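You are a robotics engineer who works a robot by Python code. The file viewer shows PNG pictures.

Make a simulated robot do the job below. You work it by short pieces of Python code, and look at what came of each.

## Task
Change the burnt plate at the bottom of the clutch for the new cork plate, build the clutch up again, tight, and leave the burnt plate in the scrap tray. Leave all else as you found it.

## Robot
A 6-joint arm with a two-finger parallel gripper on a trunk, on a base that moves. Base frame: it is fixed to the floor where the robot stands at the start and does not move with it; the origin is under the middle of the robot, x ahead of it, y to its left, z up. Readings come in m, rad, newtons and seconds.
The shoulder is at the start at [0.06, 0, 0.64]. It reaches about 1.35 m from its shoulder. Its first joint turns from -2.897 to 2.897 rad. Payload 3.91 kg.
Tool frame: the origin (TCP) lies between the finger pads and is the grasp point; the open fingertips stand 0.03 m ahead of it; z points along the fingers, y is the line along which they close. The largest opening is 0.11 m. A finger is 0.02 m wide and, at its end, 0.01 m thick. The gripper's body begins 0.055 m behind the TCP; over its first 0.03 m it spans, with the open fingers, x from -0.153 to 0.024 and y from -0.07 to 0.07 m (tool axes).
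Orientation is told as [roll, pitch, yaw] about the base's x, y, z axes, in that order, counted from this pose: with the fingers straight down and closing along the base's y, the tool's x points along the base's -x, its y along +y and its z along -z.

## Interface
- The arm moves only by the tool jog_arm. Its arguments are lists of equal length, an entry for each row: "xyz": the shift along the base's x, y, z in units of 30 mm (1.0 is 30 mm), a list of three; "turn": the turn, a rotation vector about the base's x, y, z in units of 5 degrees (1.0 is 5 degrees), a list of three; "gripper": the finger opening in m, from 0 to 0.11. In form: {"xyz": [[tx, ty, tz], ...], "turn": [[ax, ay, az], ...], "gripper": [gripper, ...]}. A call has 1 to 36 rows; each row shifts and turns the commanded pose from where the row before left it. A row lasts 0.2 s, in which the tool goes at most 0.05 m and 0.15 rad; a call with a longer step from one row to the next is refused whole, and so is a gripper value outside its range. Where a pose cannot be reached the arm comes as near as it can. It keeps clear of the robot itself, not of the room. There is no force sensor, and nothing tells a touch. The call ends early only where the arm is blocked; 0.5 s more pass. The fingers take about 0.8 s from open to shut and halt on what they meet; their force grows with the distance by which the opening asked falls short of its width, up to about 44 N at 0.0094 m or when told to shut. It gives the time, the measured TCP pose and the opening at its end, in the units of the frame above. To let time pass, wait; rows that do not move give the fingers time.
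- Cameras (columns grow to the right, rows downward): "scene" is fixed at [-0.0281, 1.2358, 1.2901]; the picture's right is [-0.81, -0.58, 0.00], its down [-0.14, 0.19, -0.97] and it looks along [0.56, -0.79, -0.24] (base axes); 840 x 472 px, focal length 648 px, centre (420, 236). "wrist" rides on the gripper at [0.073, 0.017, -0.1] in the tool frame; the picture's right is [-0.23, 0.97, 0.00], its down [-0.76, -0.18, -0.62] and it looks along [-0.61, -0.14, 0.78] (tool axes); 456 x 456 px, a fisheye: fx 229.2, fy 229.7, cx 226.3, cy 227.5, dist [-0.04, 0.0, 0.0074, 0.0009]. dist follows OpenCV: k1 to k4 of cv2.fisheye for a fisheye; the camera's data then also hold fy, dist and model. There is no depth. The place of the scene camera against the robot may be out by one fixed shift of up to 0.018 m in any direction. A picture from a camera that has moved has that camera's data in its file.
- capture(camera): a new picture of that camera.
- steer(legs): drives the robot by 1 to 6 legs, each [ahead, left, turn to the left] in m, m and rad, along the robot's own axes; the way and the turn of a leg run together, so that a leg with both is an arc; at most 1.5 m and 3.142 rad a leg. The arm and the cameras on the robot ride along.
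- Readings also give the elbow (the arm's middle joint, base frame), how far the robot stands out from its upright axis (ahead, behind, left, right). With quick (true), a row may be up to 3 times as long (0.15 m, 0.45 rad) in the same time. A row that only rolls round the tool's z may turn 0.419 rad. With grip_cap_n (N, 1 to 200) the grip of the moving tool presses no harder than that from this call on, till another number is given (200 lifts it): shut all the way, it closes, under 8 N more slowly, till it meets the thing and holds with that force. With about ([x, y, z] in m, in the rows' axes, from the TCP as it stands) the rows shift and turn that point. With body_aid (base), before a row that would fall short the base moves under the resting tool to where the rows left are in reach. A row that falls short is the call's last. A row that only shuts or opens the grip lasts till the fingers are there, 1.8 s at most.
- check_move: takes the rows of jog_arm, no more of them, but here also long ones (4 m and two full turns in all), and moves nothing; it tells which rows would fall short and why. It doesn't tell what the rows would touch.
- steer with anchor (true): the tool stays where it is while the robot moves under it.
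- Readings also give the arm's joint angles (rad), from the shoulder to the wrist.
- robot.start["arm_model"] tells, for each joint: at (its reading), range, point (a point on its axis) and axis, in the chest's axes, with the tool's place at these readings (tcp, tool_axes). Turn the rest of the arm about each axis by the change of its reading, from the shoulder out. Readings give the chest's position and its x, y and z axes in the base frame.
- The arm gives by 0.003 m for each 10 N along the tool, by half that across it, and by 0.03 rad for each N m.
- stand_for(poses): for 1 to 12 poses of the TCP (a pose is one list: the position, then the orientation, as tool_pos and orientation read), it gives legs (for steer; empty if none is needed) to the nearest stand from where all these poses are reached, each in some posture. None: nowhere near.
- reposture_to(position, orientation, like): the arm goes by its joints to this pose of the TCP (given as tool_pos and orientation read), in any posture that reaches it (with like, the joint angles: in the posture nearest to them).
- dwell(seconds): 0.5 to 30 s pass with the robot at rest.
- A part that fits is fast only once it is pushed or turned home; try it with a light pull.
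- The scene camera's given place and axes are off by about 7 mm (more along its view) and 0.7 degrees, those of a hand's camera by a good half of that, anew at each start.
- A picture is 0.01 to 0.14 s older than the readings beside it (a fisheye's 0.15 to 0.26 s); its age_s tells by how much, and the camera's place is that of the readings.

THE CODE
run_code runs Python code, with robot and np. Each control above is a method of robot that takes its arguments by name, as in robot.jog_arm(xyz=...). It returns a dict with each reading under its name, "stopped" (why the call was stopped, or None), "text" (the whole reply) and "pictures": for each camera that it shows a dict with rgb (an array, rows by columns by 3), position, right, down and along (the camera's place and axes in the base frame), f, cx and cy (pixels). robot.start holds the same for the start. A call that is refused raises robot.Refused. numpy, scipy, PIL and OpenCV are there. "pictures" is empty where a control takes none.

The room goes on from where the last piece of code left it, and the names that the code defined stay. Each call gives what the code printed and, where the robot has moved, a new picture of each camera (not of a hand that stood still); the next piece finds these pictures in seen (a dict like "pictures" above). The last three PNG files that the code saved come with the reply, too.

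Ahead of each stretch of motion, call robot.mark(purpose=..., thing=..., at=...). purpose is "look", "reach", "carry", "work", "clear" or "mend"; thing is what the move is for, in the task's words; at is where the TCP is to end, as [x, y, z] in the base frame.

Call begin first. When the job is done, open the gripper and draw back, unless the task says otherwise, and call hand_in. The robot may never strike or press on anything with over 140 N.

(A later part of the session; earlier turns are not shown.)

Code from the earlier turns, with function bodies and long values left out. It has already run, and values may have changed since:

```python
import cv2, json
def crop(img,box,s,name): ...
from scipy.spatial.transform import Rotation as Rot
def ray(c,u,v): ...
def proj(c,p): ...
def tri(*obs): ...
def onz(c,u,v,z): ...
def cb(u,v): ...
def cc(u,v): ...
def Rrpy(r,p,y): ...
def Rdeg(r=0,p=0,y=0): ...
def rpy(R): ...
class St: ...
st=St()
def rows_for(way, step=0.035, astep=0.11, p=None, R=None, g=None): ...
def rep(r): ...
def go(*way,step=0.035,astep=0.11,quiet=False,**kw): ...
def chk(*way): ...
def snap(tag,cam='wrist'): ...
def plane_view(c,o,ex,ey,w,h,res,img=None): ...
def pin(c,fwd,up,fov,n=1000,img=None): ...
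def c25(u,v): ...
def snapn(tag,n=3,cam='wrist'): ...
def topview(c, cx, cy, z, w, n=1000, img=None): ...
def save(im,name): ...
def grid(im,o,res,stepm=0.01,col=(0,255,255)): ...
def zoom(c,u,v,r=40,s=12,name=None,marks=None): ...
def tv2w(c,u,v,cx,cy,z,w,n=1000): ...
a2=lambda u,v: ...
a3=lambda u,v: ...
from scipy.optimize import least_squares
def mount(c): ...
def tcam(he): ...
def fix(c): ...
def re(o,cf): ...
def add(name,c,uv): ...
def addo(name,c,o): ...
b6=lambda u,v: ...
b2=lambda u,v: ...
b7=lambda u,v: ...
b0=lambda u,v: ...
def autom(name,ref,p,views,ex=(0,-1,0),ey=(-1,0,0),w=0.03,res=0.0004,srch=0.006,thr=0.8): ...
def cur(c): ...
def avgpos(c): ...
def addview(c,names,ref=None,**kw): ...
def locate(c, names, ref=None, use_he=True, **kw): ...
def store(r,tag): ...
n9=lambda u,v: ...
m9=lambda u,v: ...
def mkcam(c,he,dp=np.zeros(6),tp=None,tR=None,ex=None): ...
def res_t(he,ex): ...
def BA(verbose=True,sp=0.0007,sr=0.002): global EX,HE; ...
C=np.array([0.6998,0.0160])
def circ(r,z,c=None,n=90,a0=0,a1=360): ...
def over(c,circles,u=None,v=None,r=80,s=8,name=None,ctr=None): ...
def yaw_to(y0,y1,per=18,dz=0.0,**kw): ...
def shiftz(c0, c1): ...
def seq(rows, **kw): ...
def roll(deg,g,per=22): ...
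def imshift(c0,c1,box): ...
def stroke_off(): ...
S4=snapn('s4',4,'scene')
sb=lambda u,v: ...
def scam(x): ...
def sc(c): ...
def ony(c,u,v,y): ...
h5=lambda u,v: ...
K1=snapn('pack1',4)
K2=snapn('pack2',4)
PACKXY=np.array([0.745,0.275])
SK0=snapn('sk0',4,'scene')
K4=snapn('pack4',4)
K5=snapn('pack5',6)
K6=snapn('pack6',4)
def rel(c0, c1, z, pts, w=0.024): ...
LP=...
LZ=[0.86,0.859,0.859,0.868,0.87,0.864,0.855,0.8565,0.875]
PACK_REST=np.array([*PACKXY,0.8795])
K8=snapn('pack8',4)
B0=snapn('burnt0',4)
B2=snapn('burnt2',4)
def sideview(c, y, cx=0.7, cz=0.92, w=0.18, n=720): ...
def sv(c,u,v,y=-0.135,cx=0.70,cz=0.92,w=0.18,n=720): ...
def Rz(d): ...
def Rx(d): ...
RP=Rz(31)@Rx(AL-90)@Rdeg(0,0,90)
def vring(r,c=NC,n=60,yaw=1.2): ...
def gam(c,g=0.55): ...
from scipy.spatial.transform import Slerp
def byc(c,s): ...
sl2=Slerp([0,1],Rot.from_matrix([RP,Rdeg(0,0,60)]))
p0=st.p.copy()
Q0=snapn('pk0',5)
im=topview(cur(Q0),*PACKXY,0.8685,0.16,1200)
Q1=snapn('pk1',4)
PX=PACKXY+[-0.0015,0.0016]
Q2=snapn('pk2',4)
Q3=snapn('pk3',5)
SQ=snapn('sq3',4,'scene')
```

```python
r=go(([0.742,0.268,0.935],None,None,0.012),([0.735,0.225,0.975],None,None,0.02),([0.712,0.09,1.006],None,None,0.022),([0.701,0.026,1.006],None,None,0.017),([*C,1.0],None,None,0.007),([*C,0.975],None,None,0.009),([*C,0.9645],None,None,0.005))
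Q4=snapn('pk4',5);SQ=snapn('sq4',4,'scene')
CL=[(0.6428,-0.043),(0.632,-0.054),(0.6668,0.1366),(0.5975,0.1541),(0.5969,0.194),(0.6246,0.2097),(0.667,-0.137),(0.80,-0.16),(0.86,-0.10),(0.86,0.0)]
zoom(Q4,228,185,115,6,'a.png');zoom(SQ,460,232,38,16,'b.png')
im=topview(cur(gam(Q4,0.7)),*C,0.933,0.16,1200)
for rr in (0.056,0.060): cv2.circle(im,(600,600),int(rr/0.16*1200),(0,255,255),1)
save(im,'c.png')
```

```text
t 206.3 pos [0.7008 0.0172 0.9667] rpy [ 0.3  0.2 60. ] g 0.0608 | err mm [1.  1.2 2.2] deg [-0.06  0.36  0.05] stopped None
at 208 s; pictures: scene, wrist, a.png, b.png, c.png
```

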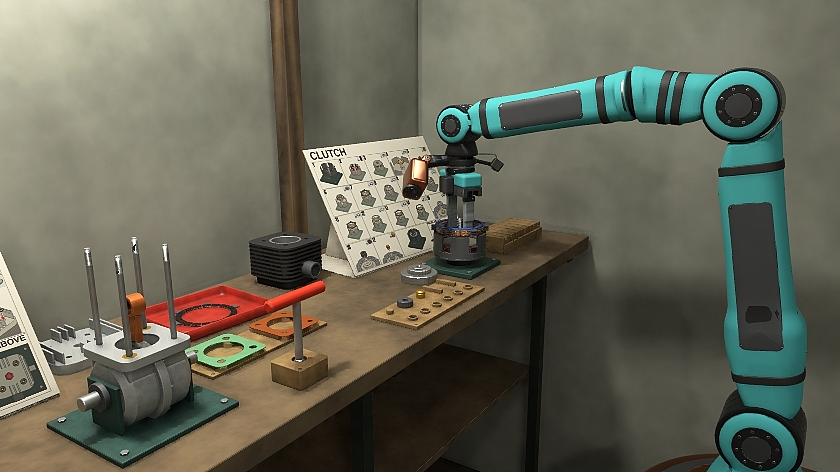

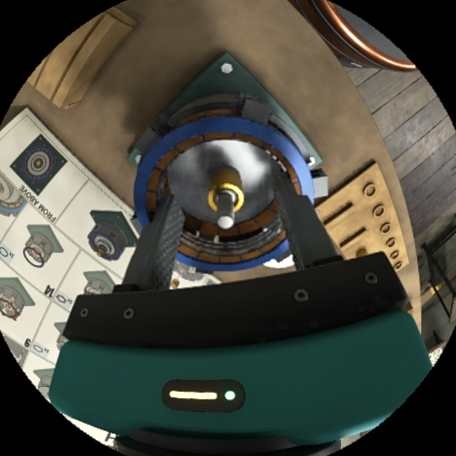

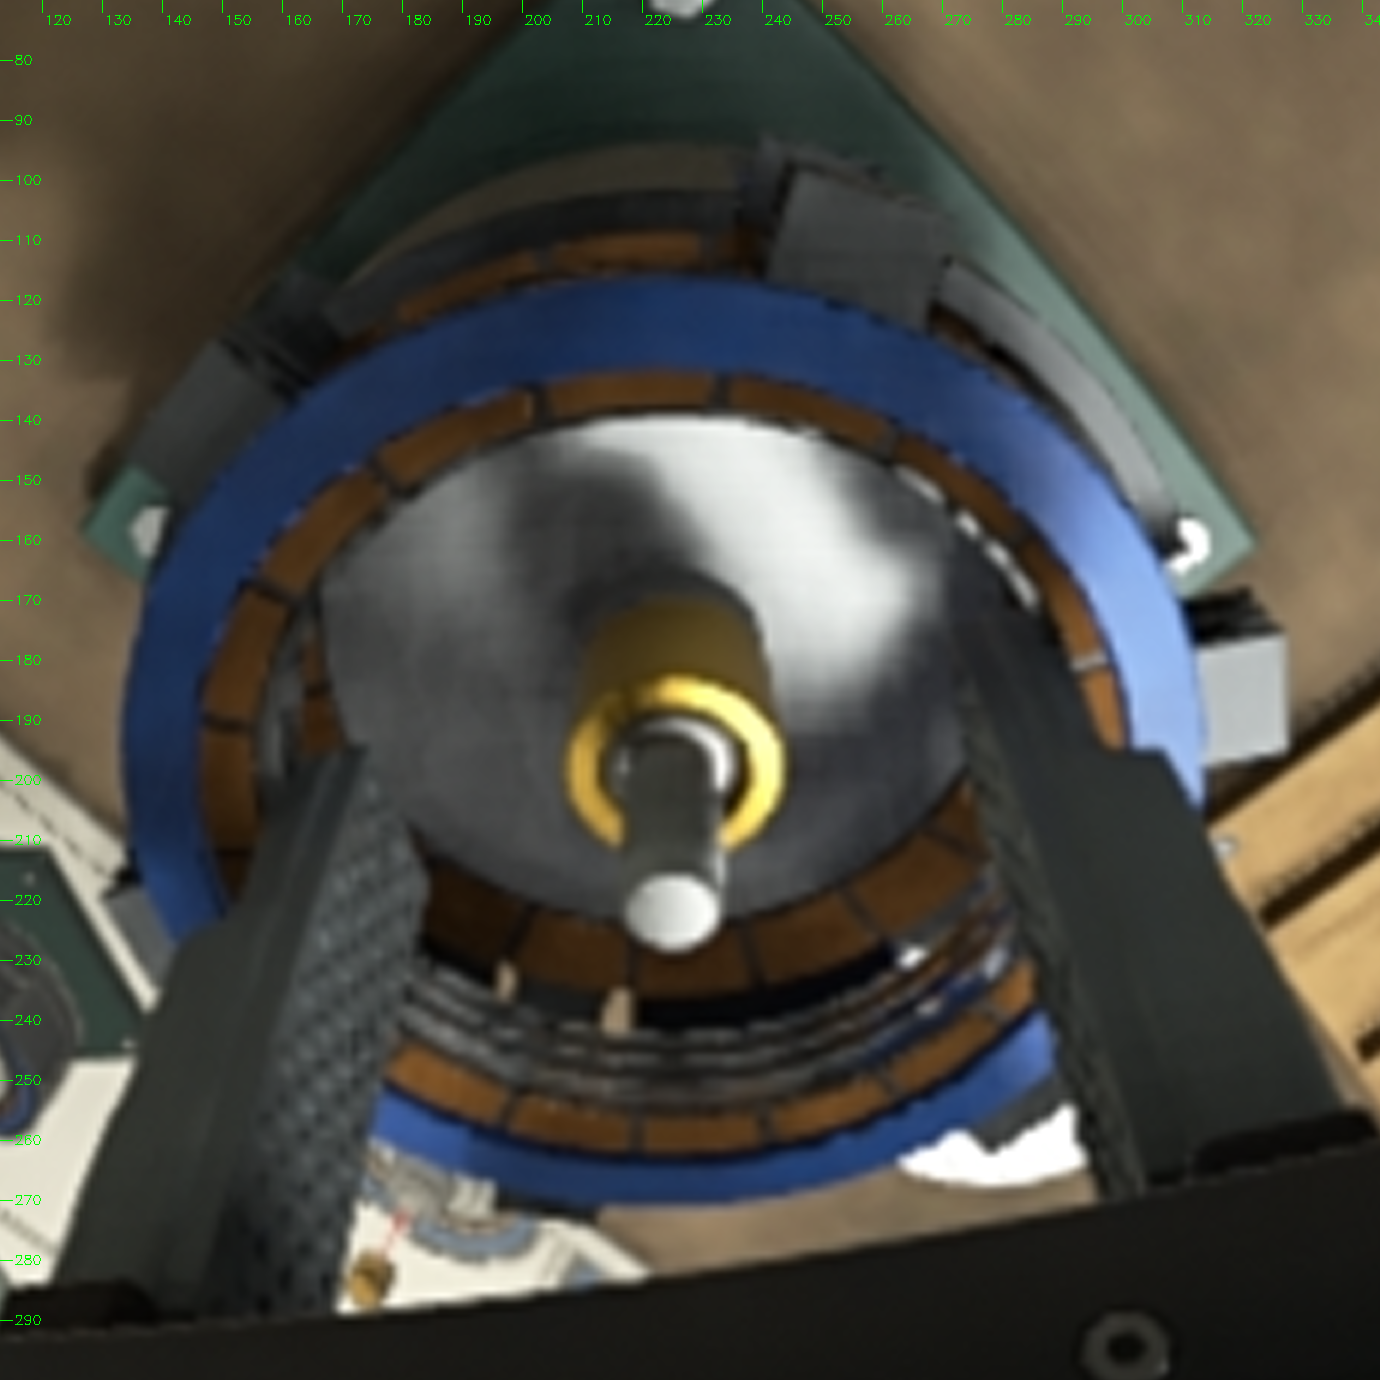

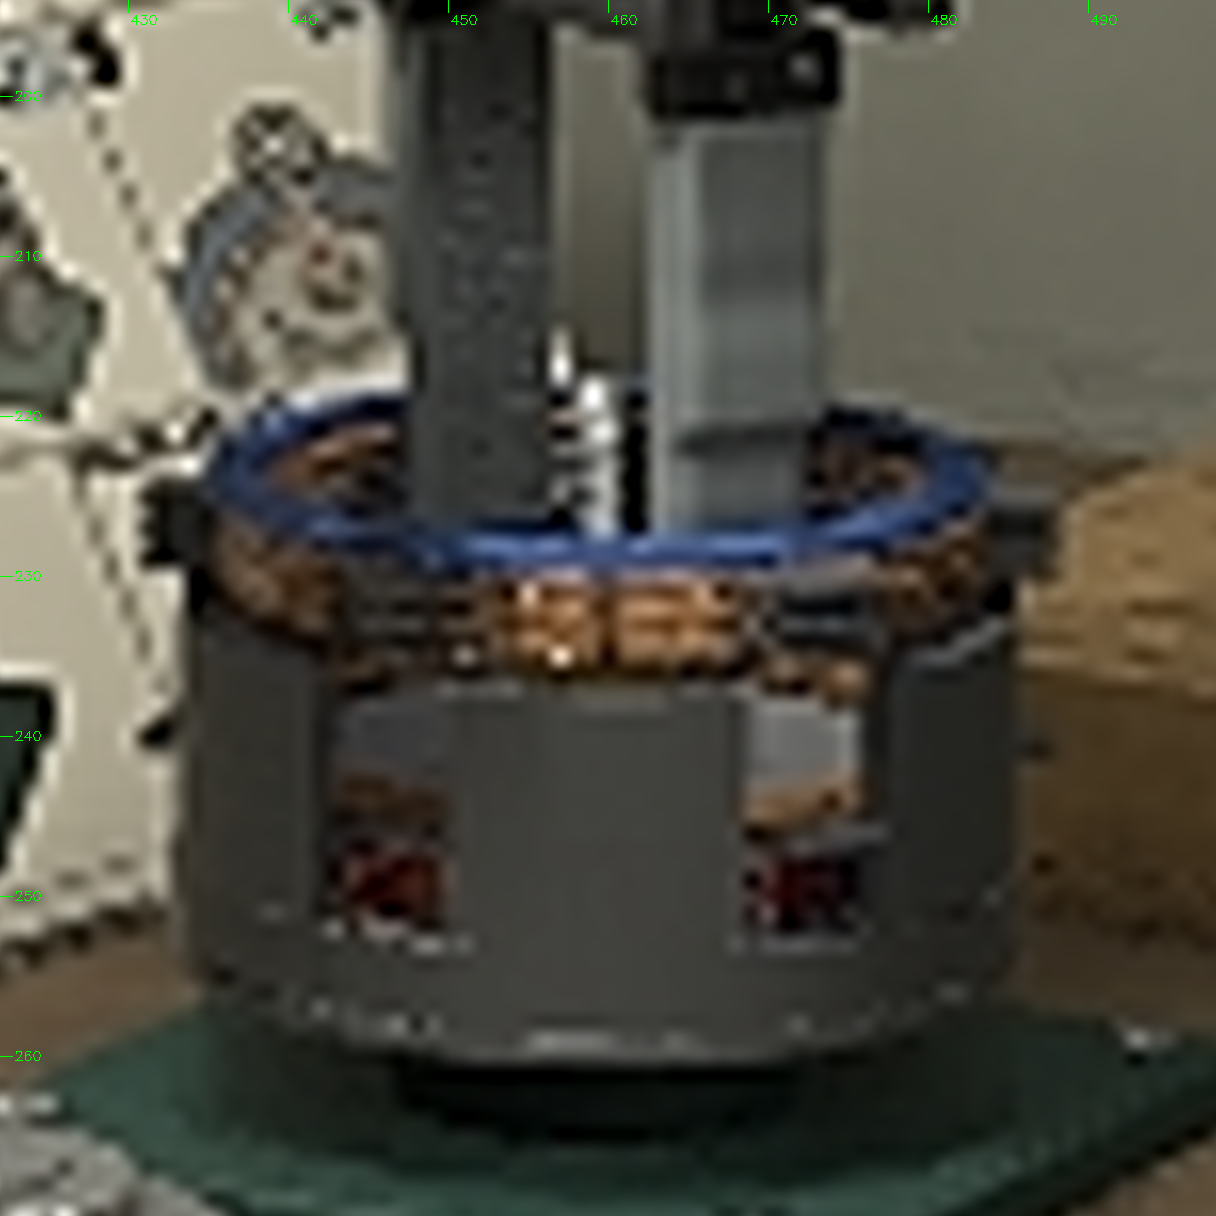

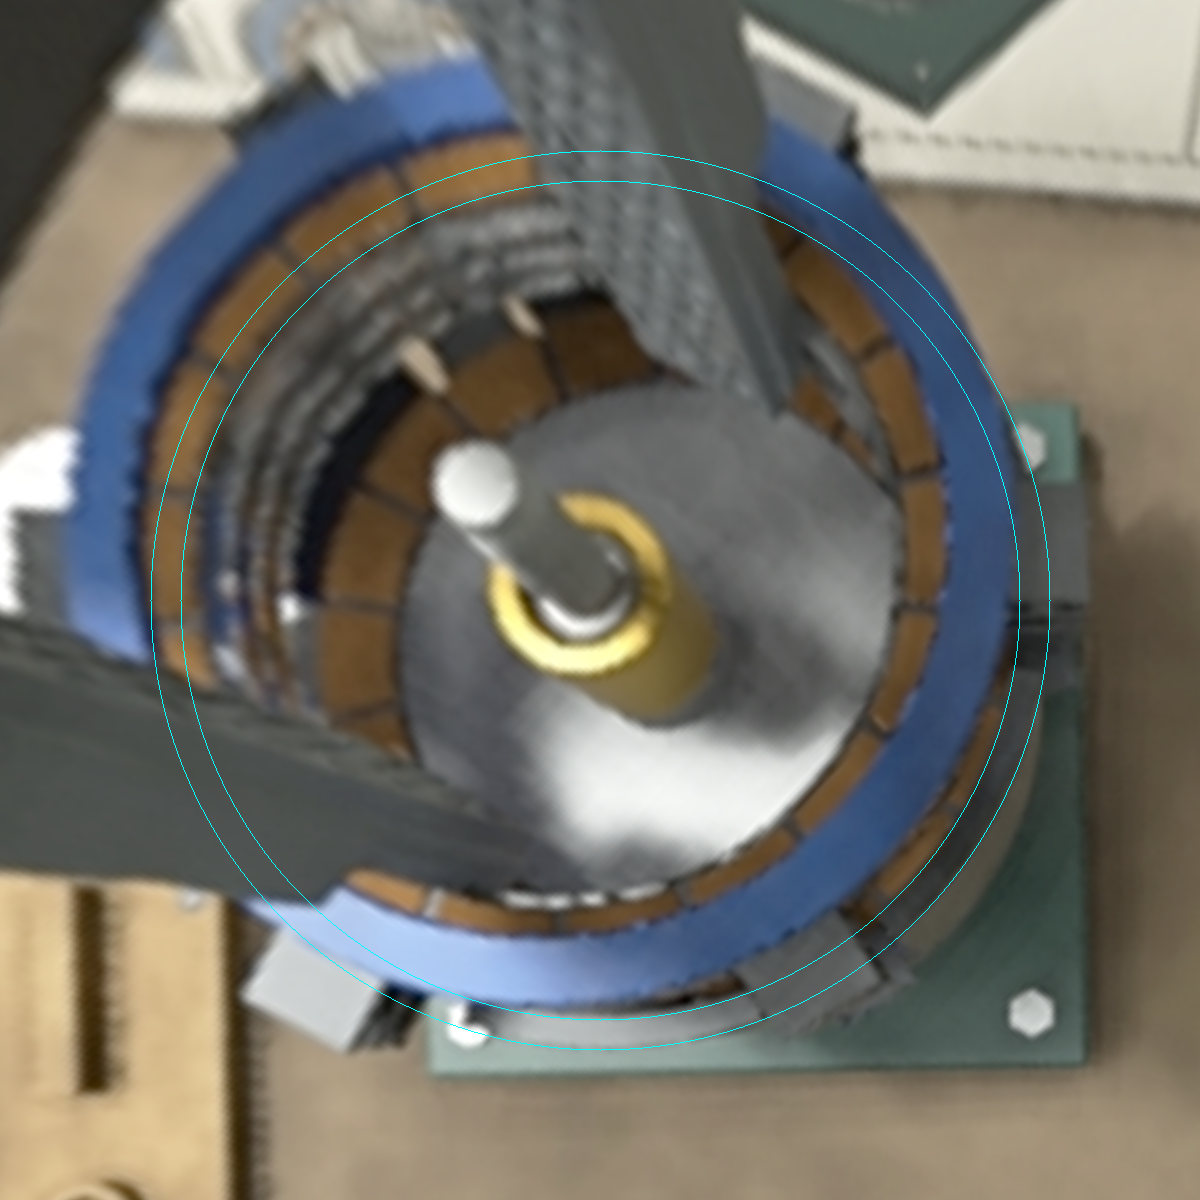

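```python
CL=[(0.6428,-0.043),(0.635,-0.052),(0.5975,0.1541),(0.5969,0.194),(0.5962,0.2351),(0.6246,0.2097),(0.626,0.156),(0.5736,0.1286),(0.667,-0.137),(0.756,-0.135),(0.66,-0.137),tuple(C),tuple(C)]
CZ=[0.864,0.861,0.859,0.859,0.859,0.864,0.864,0.8565,0.891,0.891,0.877,0.938,0.963]
for ref in (K2,K4,K5,B0,B2): print(ref['tag'],end=' ');rel(ref,Q4,CZ,CL,w=0.02)
def fitring(c,z,R,ctr,test,angs=np.arange(0,360,4),span=0.004,inner=False):
    # edge of a coloured ring on the plane z
    cf=cur(c);pts=[]
    rs=np.arange(R-span,R+span,0.0001)
    for a in np.radians(angs):
        P3=np.stack([ctr[0]+rs*np.cos(a),ctr[1]+rs*np.sin(a),np.full(len(rs),z)],1)
        uv=proj(cf,P3).astype(np.float32)
        v=cv2.remap(c['rgb'].astype(np.float32),uv[None,:,0],uv[None,:,1],cv2.INTER_LINEAR)[0]
        s=test(v)
        if inner: s=s[::-1];P3=P3[::-1]
        hi=s[:12].mean();lo=s[-12:].mean()
        if hi<12 or lo>hi*0.3: continue
        k=np.argmax(s<(hi+lo)/2);pts.append(P3[k,:2])
    pts=np.array(pts)
    s=least_squares(lambda x:(np.linalg.norm(pts-x[:2],axis=1)-x[2])/0.0002,[*ctr,R],loss='soft_l1',x_scale=0.001)
    return ((s.x[:2]-ctr)*1000).round(2),round(s.x[2]*1000,2),len(pts)
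blue=lambda v: v[:,2]-v[:,0]
for c,dz in ((K1,0.930-0.9405),(K4,-0.0095),(K5,-0.0095),(Q4,-0.0125)):
    print(c['tag'],fitring(c,c['tp'][2]+dz,0.0545,c['tp'][:2],blue),fitring(c,c['tp'][2]+dz,0.047,c['tp'][:2],blue,inner=True))
```

```text
pack2 n 10 moved mm [ 0.69 -0.37 24.37] rot [-1.   3.9 -1.8] cmd [ 0.  0. 25.]
pack4 n 10 moved mm [ 0.33 -0.6  15.81] rot [-1.1  1.9 -1.9] cmd [ 0.   0.  14.5]
pack5 n 11 moved mm [  2.02   0.34 -41.57] rot [-6.9  2.6 -2.1] cmd [  0.    0.  -43.5]
burnt0 n 13 moved mm [  0.52  -0.53 -10.28] rot [-0.2  4.2 -1.5] cmd [  0.    0.  -10.5]
burnt2 n 11 moved mm [  1.24  -1.76 -38.88] rot [-3.8  5.6 -1.5] cmd [  0.    0.  -40.5]
pack1 (array([1.19, 0.06]), np.float64(55.56), 68) (array([ 0.68, -0.58]), np.float64(46.86), 73)
pack4 (array([ 0.12, -1.45]), np.float64(54.23), 72) (array([-0.3 , -1.59]), np.float64(46.08), 70)
pack5 (array([ 0.07, -1.34]), np.float64(54.15), 72) (array([-0.3 , -1.59]), np.float64(46.13), 70)
pk4 (array([ 0.16, -1.22]), np.float64(54.21), 73) (array([-0.27, -1.38]), np.float64(46.08), 72)
at 208 s; pictures: none, as the robot has not moved
```

```python
CP=C+[-0.0003,0.0003]
r=go(([*CP,0.954],None,None,0.0026))
Q5=snapn('pk5',4)
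rel(K4,Q5,CZ,CL,w=0.02)
print(imshift(Q4,Q5,(190,250,260,272)))
if r['tool_pos'][2]-st.p[2]<0.0035:
    r=go(([*CP,0.9425],None,None,0.0029))
Q6=snapn('pk6',5);SQ=snapn('sq6',4,'scene')
rel(K2,Q6,CZ,CL,w=0.02)
save(np.hstack([zoom(K2,228,195,120,3),zoom(Q6,228,195,120,3)]),'a.png')
save(np.hstack([zoom(SK0,460,238,30,12),zoom(SQ,460,238,30,12)]),'b.png')
```

```text
t 211.5 pos [0.6995 0.0181 0.956 ] rpy [ 0.3  0.2 60. ] g 0.0608 | err mm [0.  1.8 2. ] deg [-0.06  0.36  0.05] stopped None
n 12 moved mm [-0.53 -0.69  3.93] rot [ 6.8 -6.3 -0.6] cmd [-0.3  0.3  4. ]
(np.float64(-0.24), np.float64(-0.01), 0.97)
t 213.8 pos [0.6997 0.0179 0.9434] rpy [ 0.3  0.2 60. ] g 0.0608 | err mm [0.2 1.6 0.9] deg [-0.06  0.36  0.05] stopped None
n 12 moved mm [ 0.12 -0.23  2.1 ] rot [ 3.  -2.9 -1.4] cmd [-0.3  0.3  3. ]
at 216 s; pictures: scene, wrist, a.png, b.png
```

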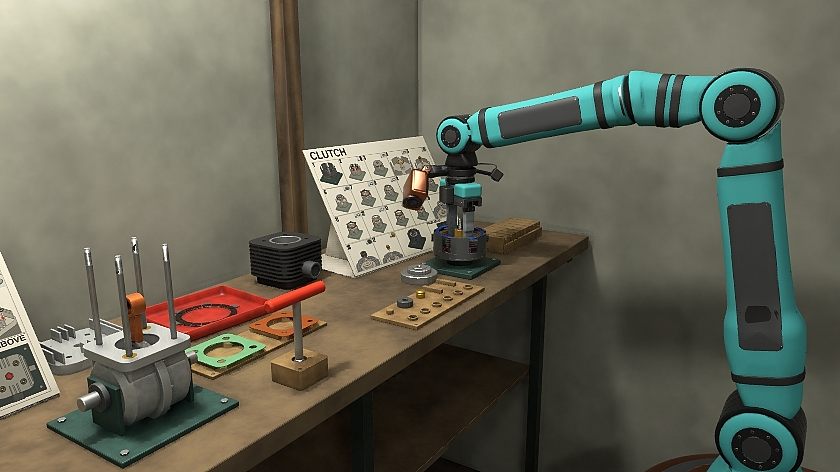

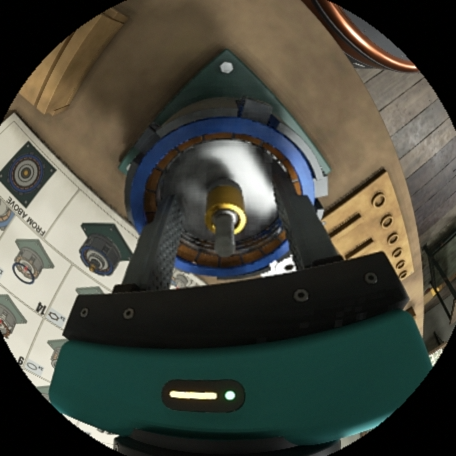

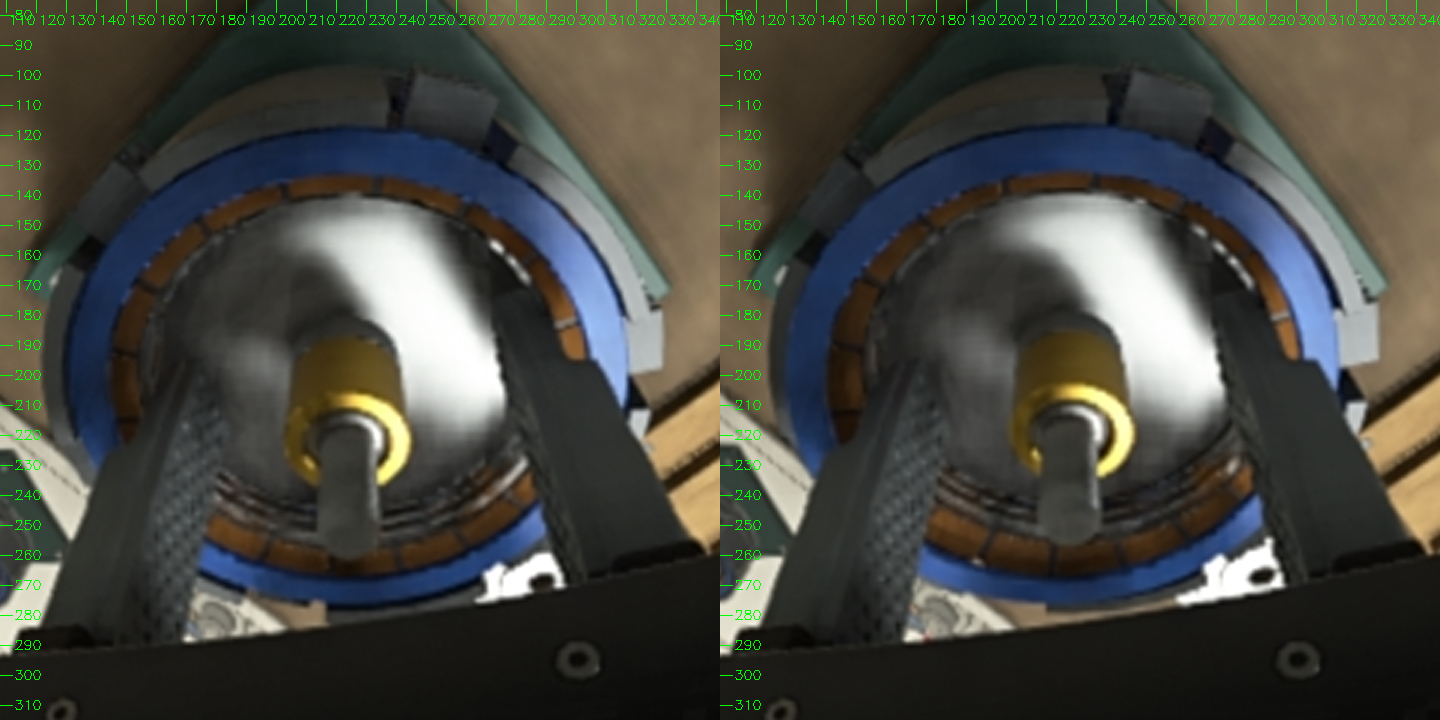

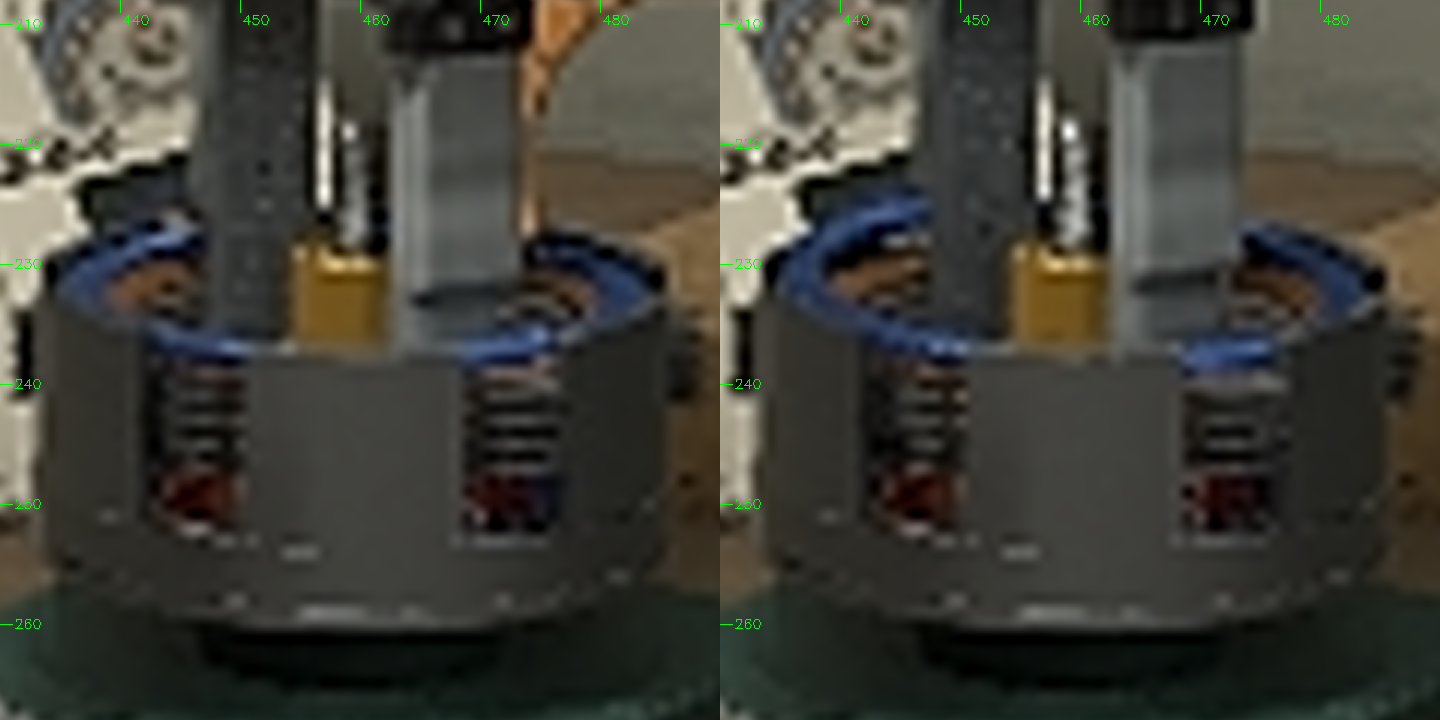

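```python
robot.mark(purpose='clear',thing='plate pack with the blue ring',at=[*CP,0.97])
go((None,None,0.05),quiet=True)
r=go(([*CP,0.972],None,0.05,0.01))
Q7=snapn('pk7',6);SQ=snapn('sq7',6,'scene')
d=rel(B0,Q7,CZ,CL,w=0.02)
im=topview(cur(gam(Q7,0.7)),*C,0.931,0.15,1200)
save(im,'a.png')
save(np.hstack([zoom(S4,460,235,30,12),zoom(SQ,460,235,30,12)]),'b.png')
zoom(gam(Q7,0.7),226,175,90,7,'c.png')
```

```text
t 218.2 pos [0.7007 0.0178 0.9738] rpy [ 0.3  0.2 60. ] g 0.0505 | err mm [1.2 1.5 1.8] deg [-0.06  0.36  0.05] stopped None
n 13 moved mm [-0.12  0.49 -6.3 ] rot [ 0.4  4.7 -1.7] cmd [-0.3  0.3 -3. ]
at 218 s; pictures: scene, wrist, a.png, b.png, c.png
```

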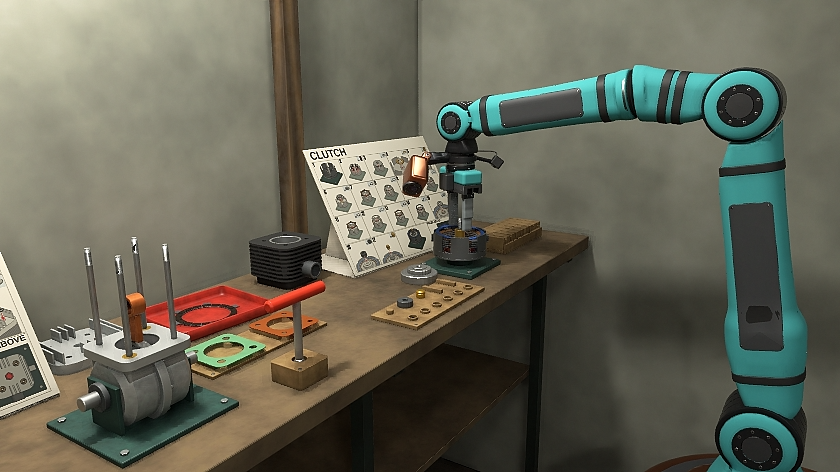

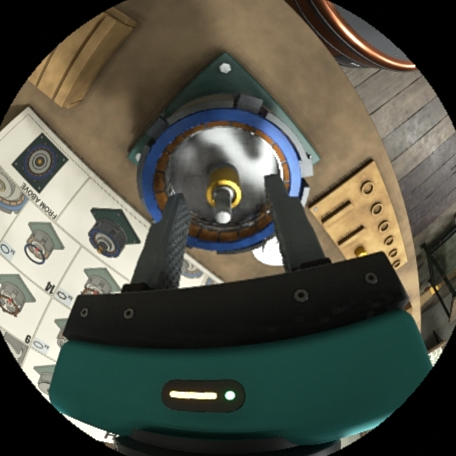

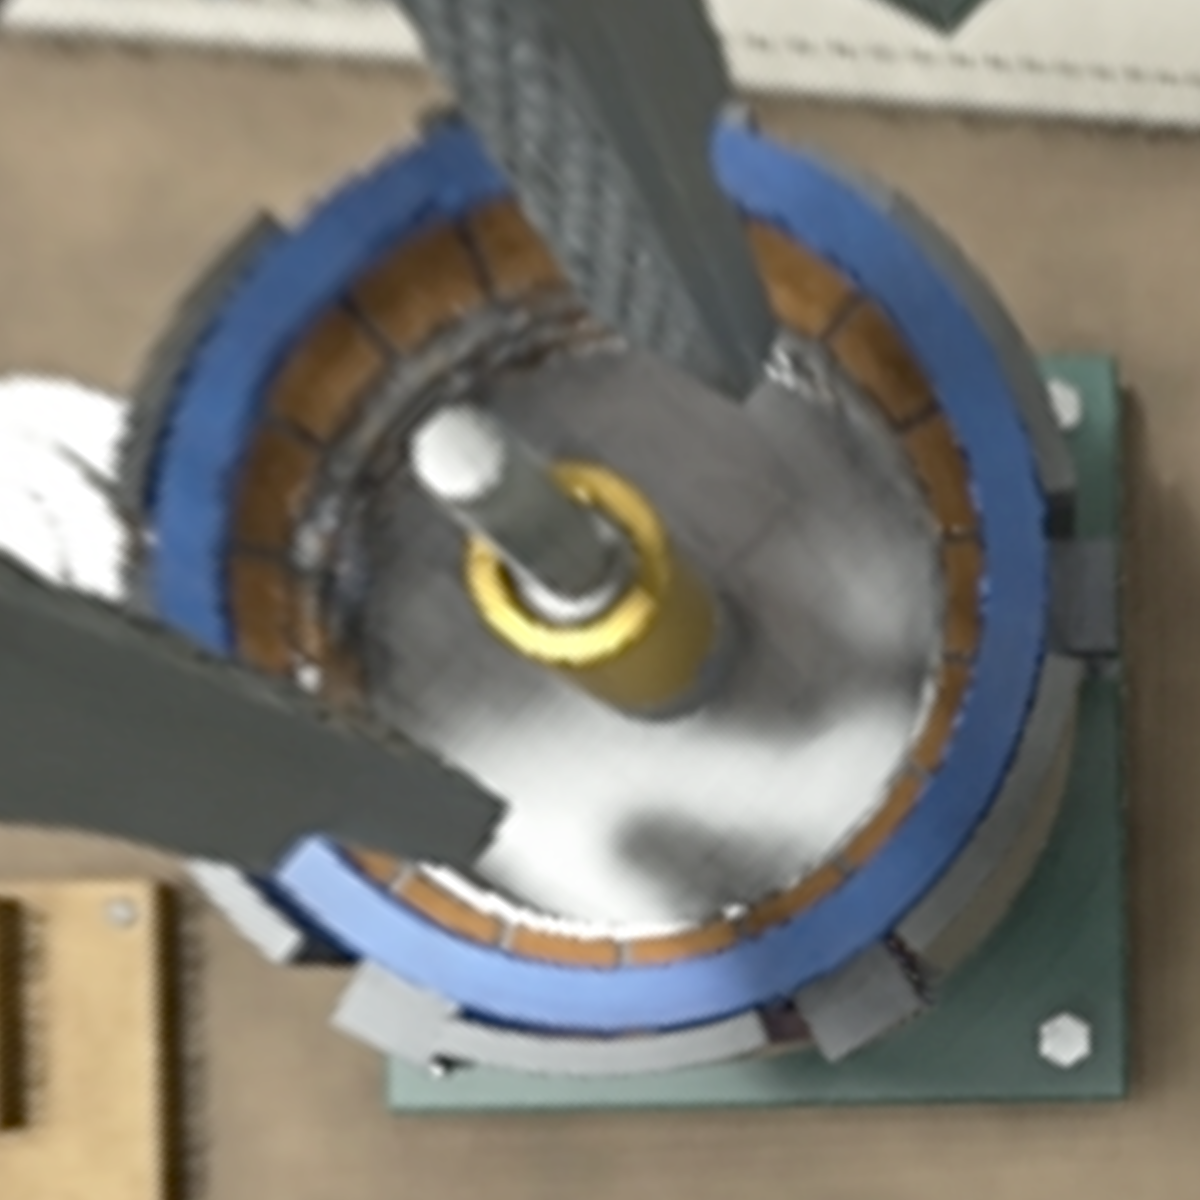

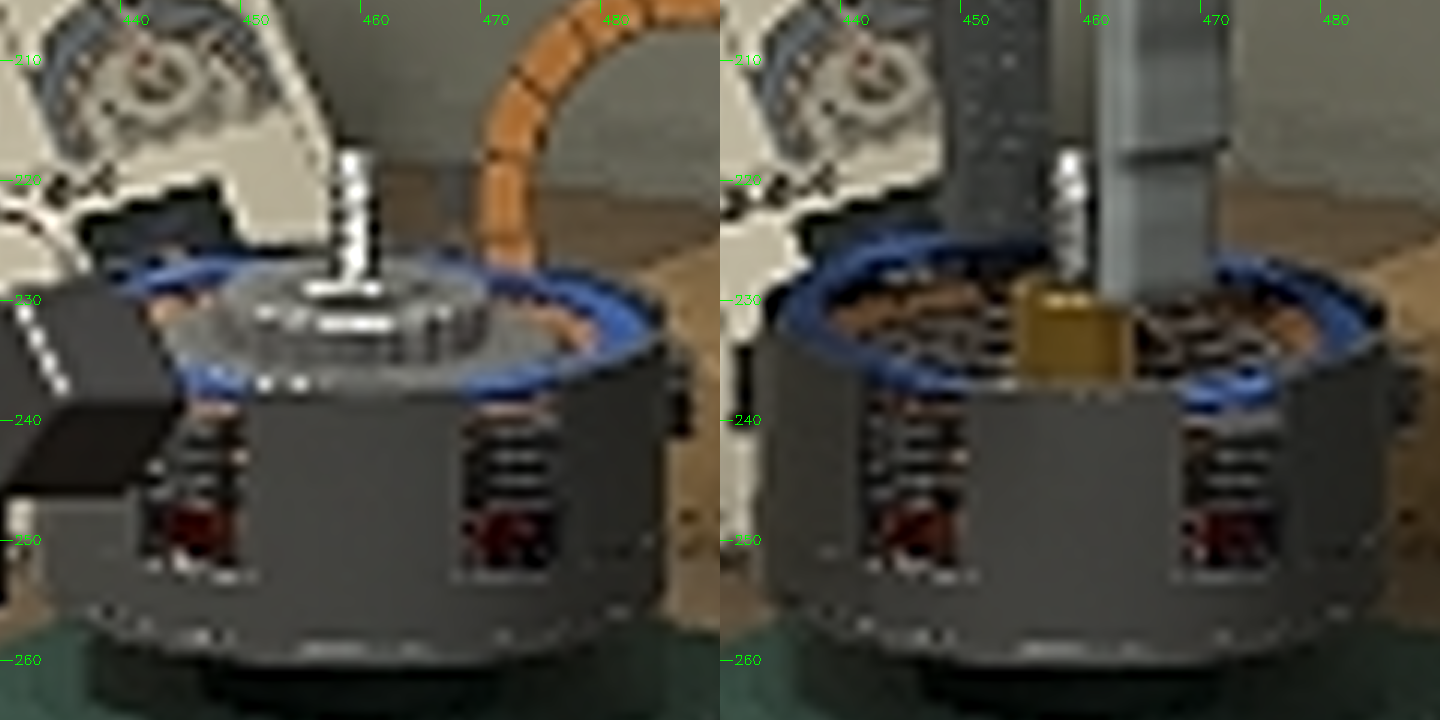

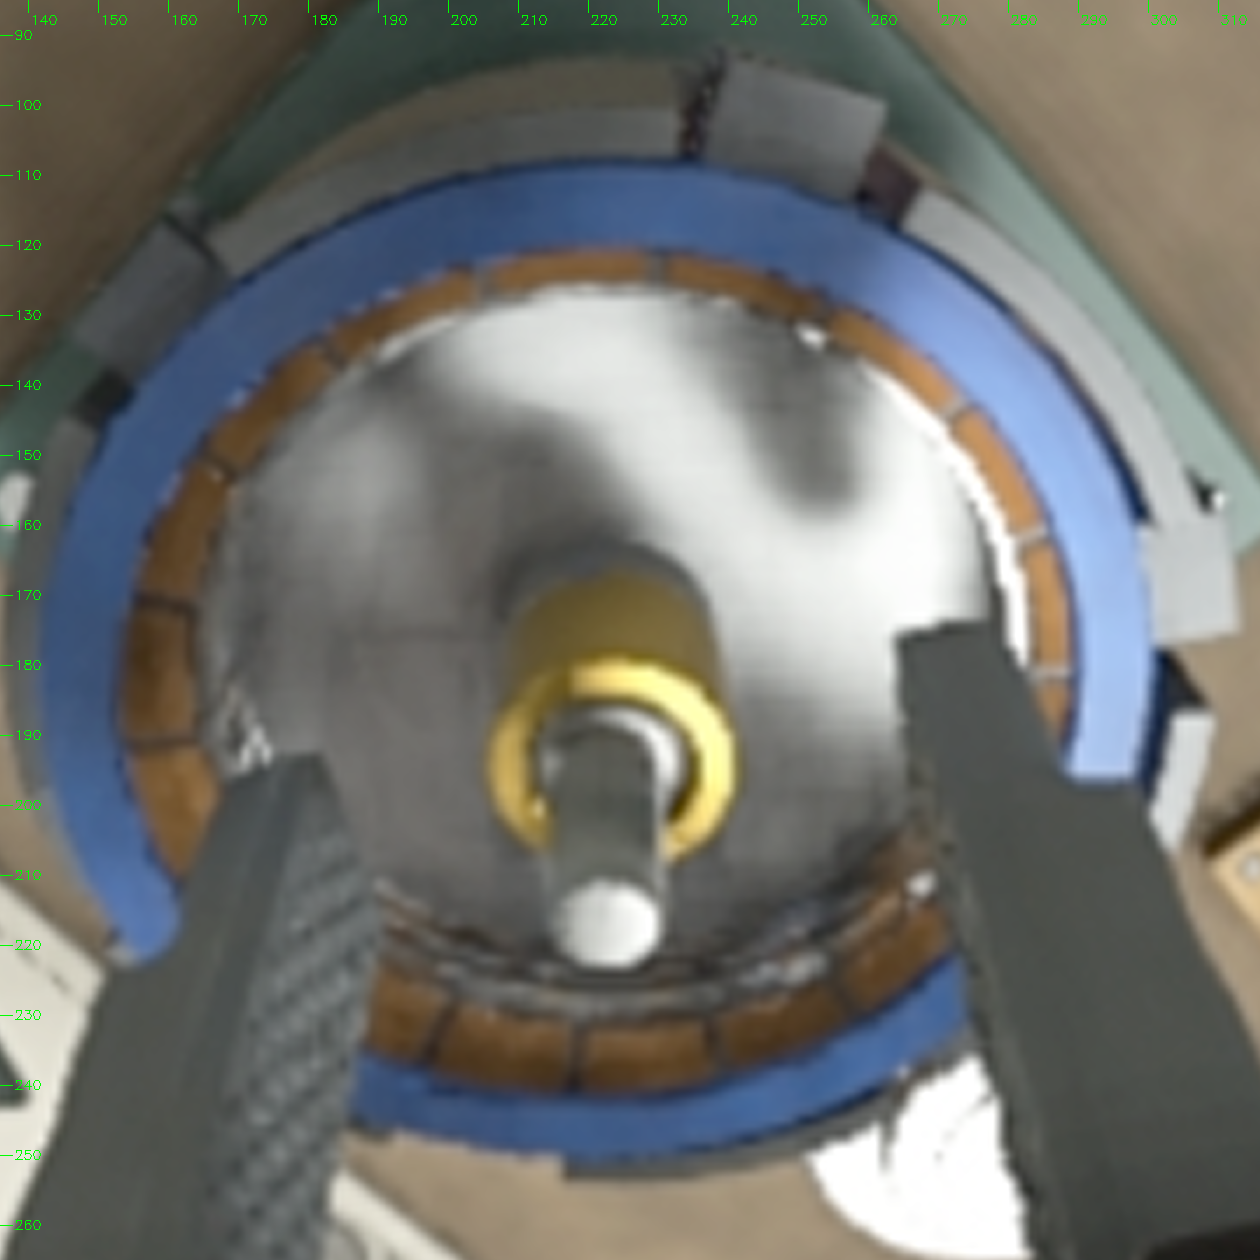

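```python
robot.mark(purpose='work',thing='blue ring',at=[*C,0.959])
u=np.array([np.cos(np.radians(160)),np.sin(np.radians(160))])
r=go(([*CP,0.972],None,0.086),([*CP,0.9615],None,0.086,0.0035),([*(CP+0.0022*u),0.9612],None,0.086,0.0008),([*(CP+0.0012*u),0.9592],None,0.086,0.0012))
Q8=snapn('pk8',6);SQ=snapn('sq8',6,'scene')
d=rel(B0,Q8,CZ,CL,w=0.02)
save(np.hstack([zoom(SK0,460,235,30,12),zoom(SQ,460,235,30,12)]),'b.png')
zoom(gam(Q8,0.7),226,180,100,6,'c.png')
```

```text
t 220.5 pos [0.6989 0.0199 0.9633] rpy [ 0.4  0.1 60. ] g 0.0852 | err mm [0.5 3.2 4.1] deg [0.15 0.38 0.05] stopped None
n 12 moved mm [ -1.51   0.94 -12.6 ] rot [ 1.8  1.5 -1.4] cmd [ -1.43   0.71 -15.8 ]
at 221 s; pictures: scene, wrist, b.png, c.png
```

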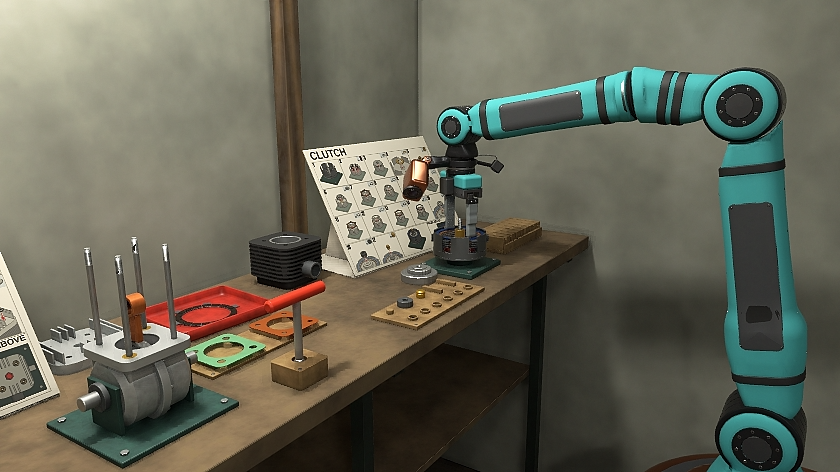

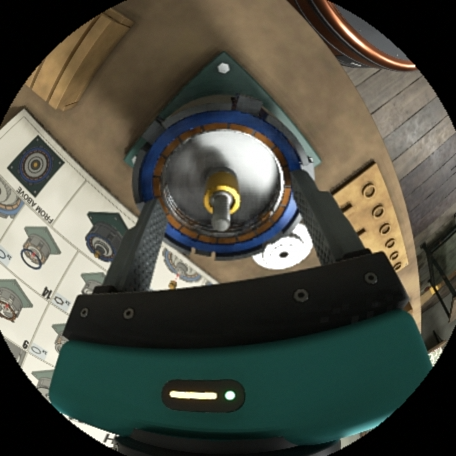

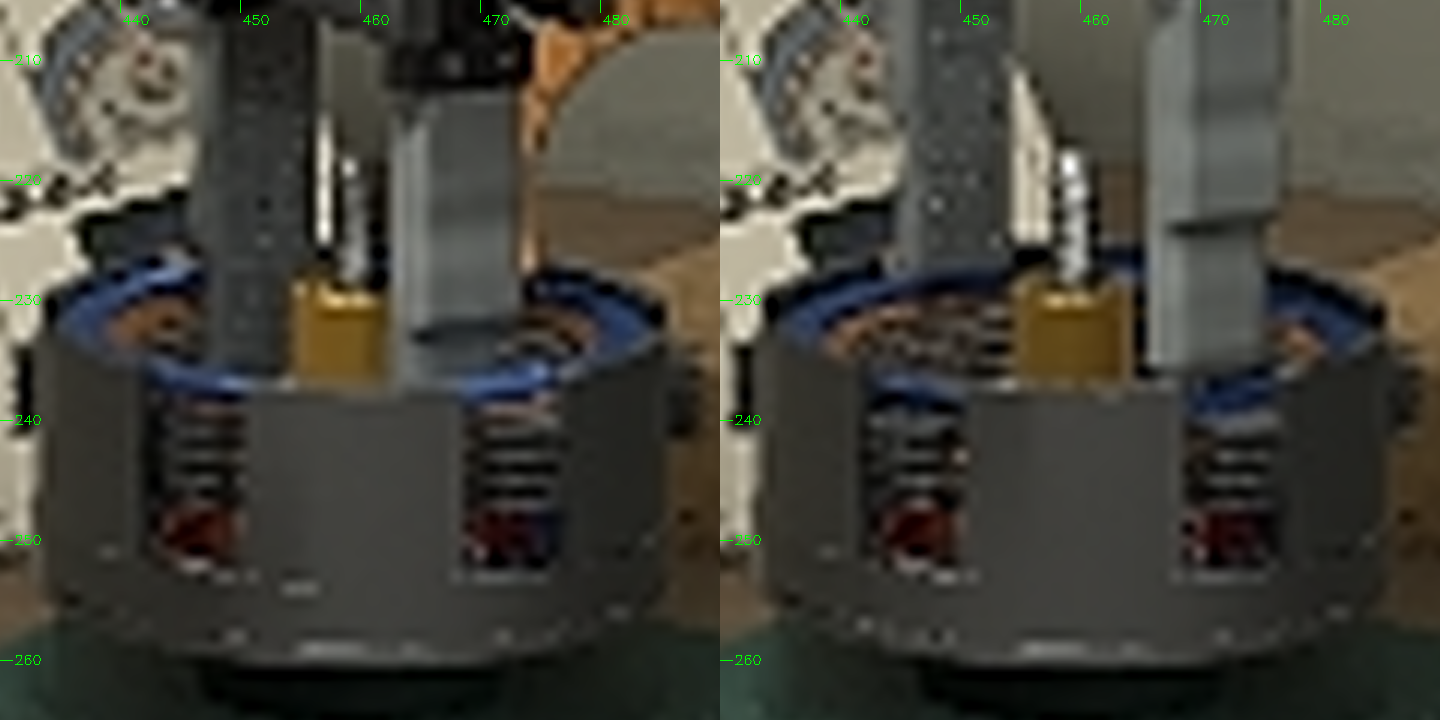

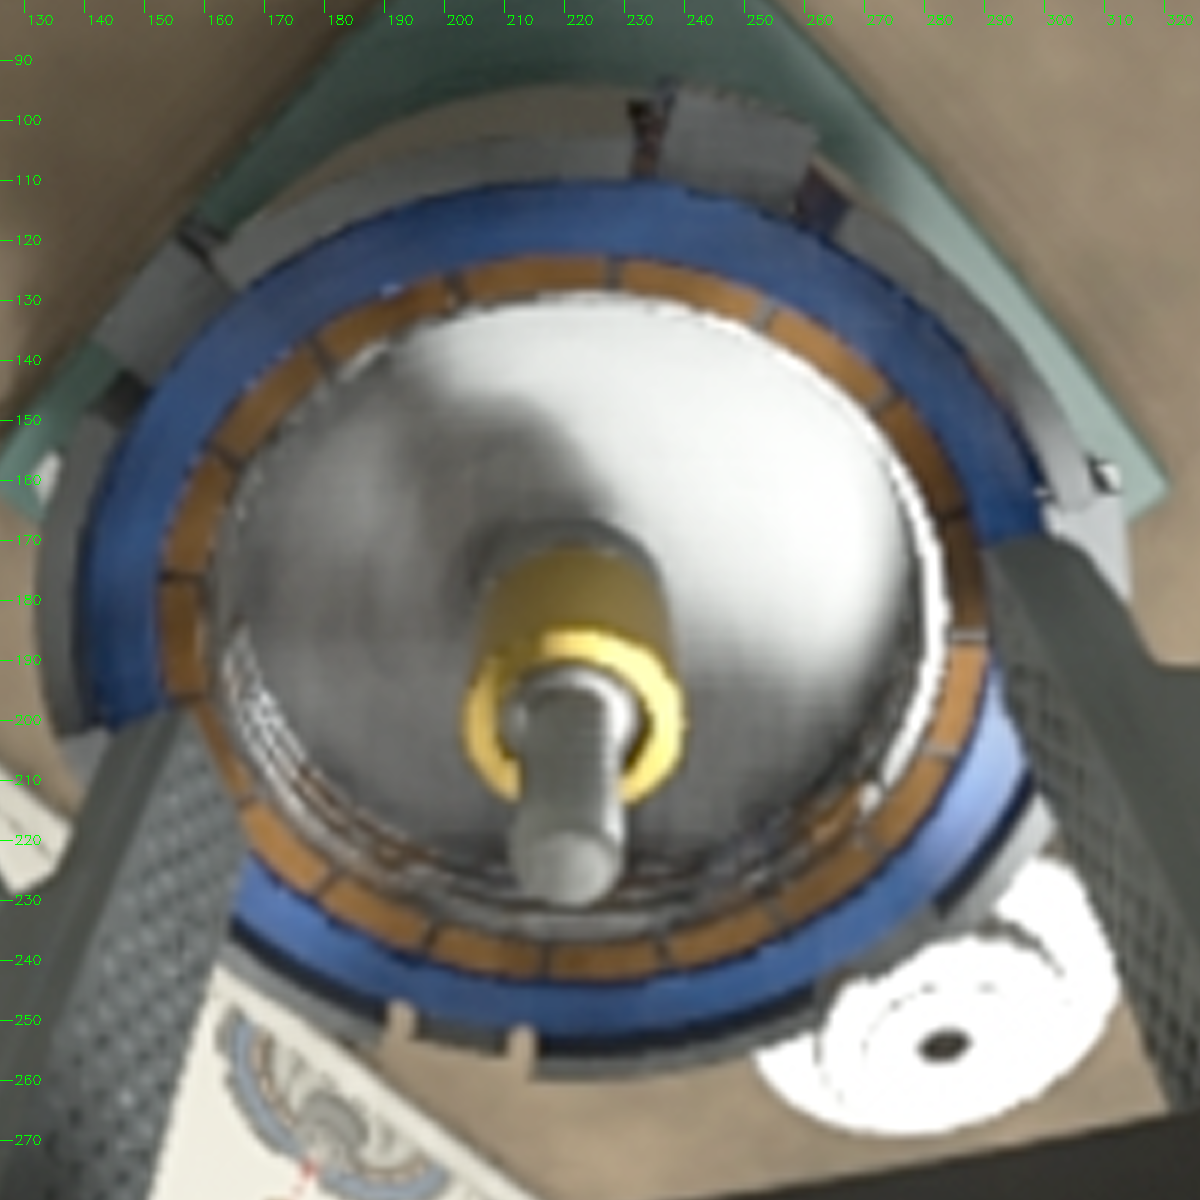

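```python
r=go(([*CP,0.9588],None,0.086,0.0012),([*CP,0.9555],None,0.086,0.0012))
Q9=snapn('pk9',6);SQ9=snapn('sq9',6,'scene')
d=rel(Q8,Q9,CZ,CL,w=0.02)
save(np.hstack([zoom(SQ,460,235,30,12),zoom(SQ9,460,235,30,12)]),'b.png')
save(np.hstack([zoom(gam(Q8,0.7),222,185,90,4),zoom(gam(Q9,0.7),222,185,90,4)]),'c.png')
```

```text
t 221.9 pos [0.6982 0.0198 0.9634] rpy [ 1.4 -0.1 60.1] g 0.0855 | err mm [-1.3  3.5  7.9] deg [0.79 1.13 0.1 ] stopped None
n 8 moved mm [ 0.26 -0.37 -0.66] rot [ 7.9 13.   0.3] cmd [ 1.13 -0.41 -3.7 ]
at 222 s; pictures: scene, wrist, b.png, c.png
```

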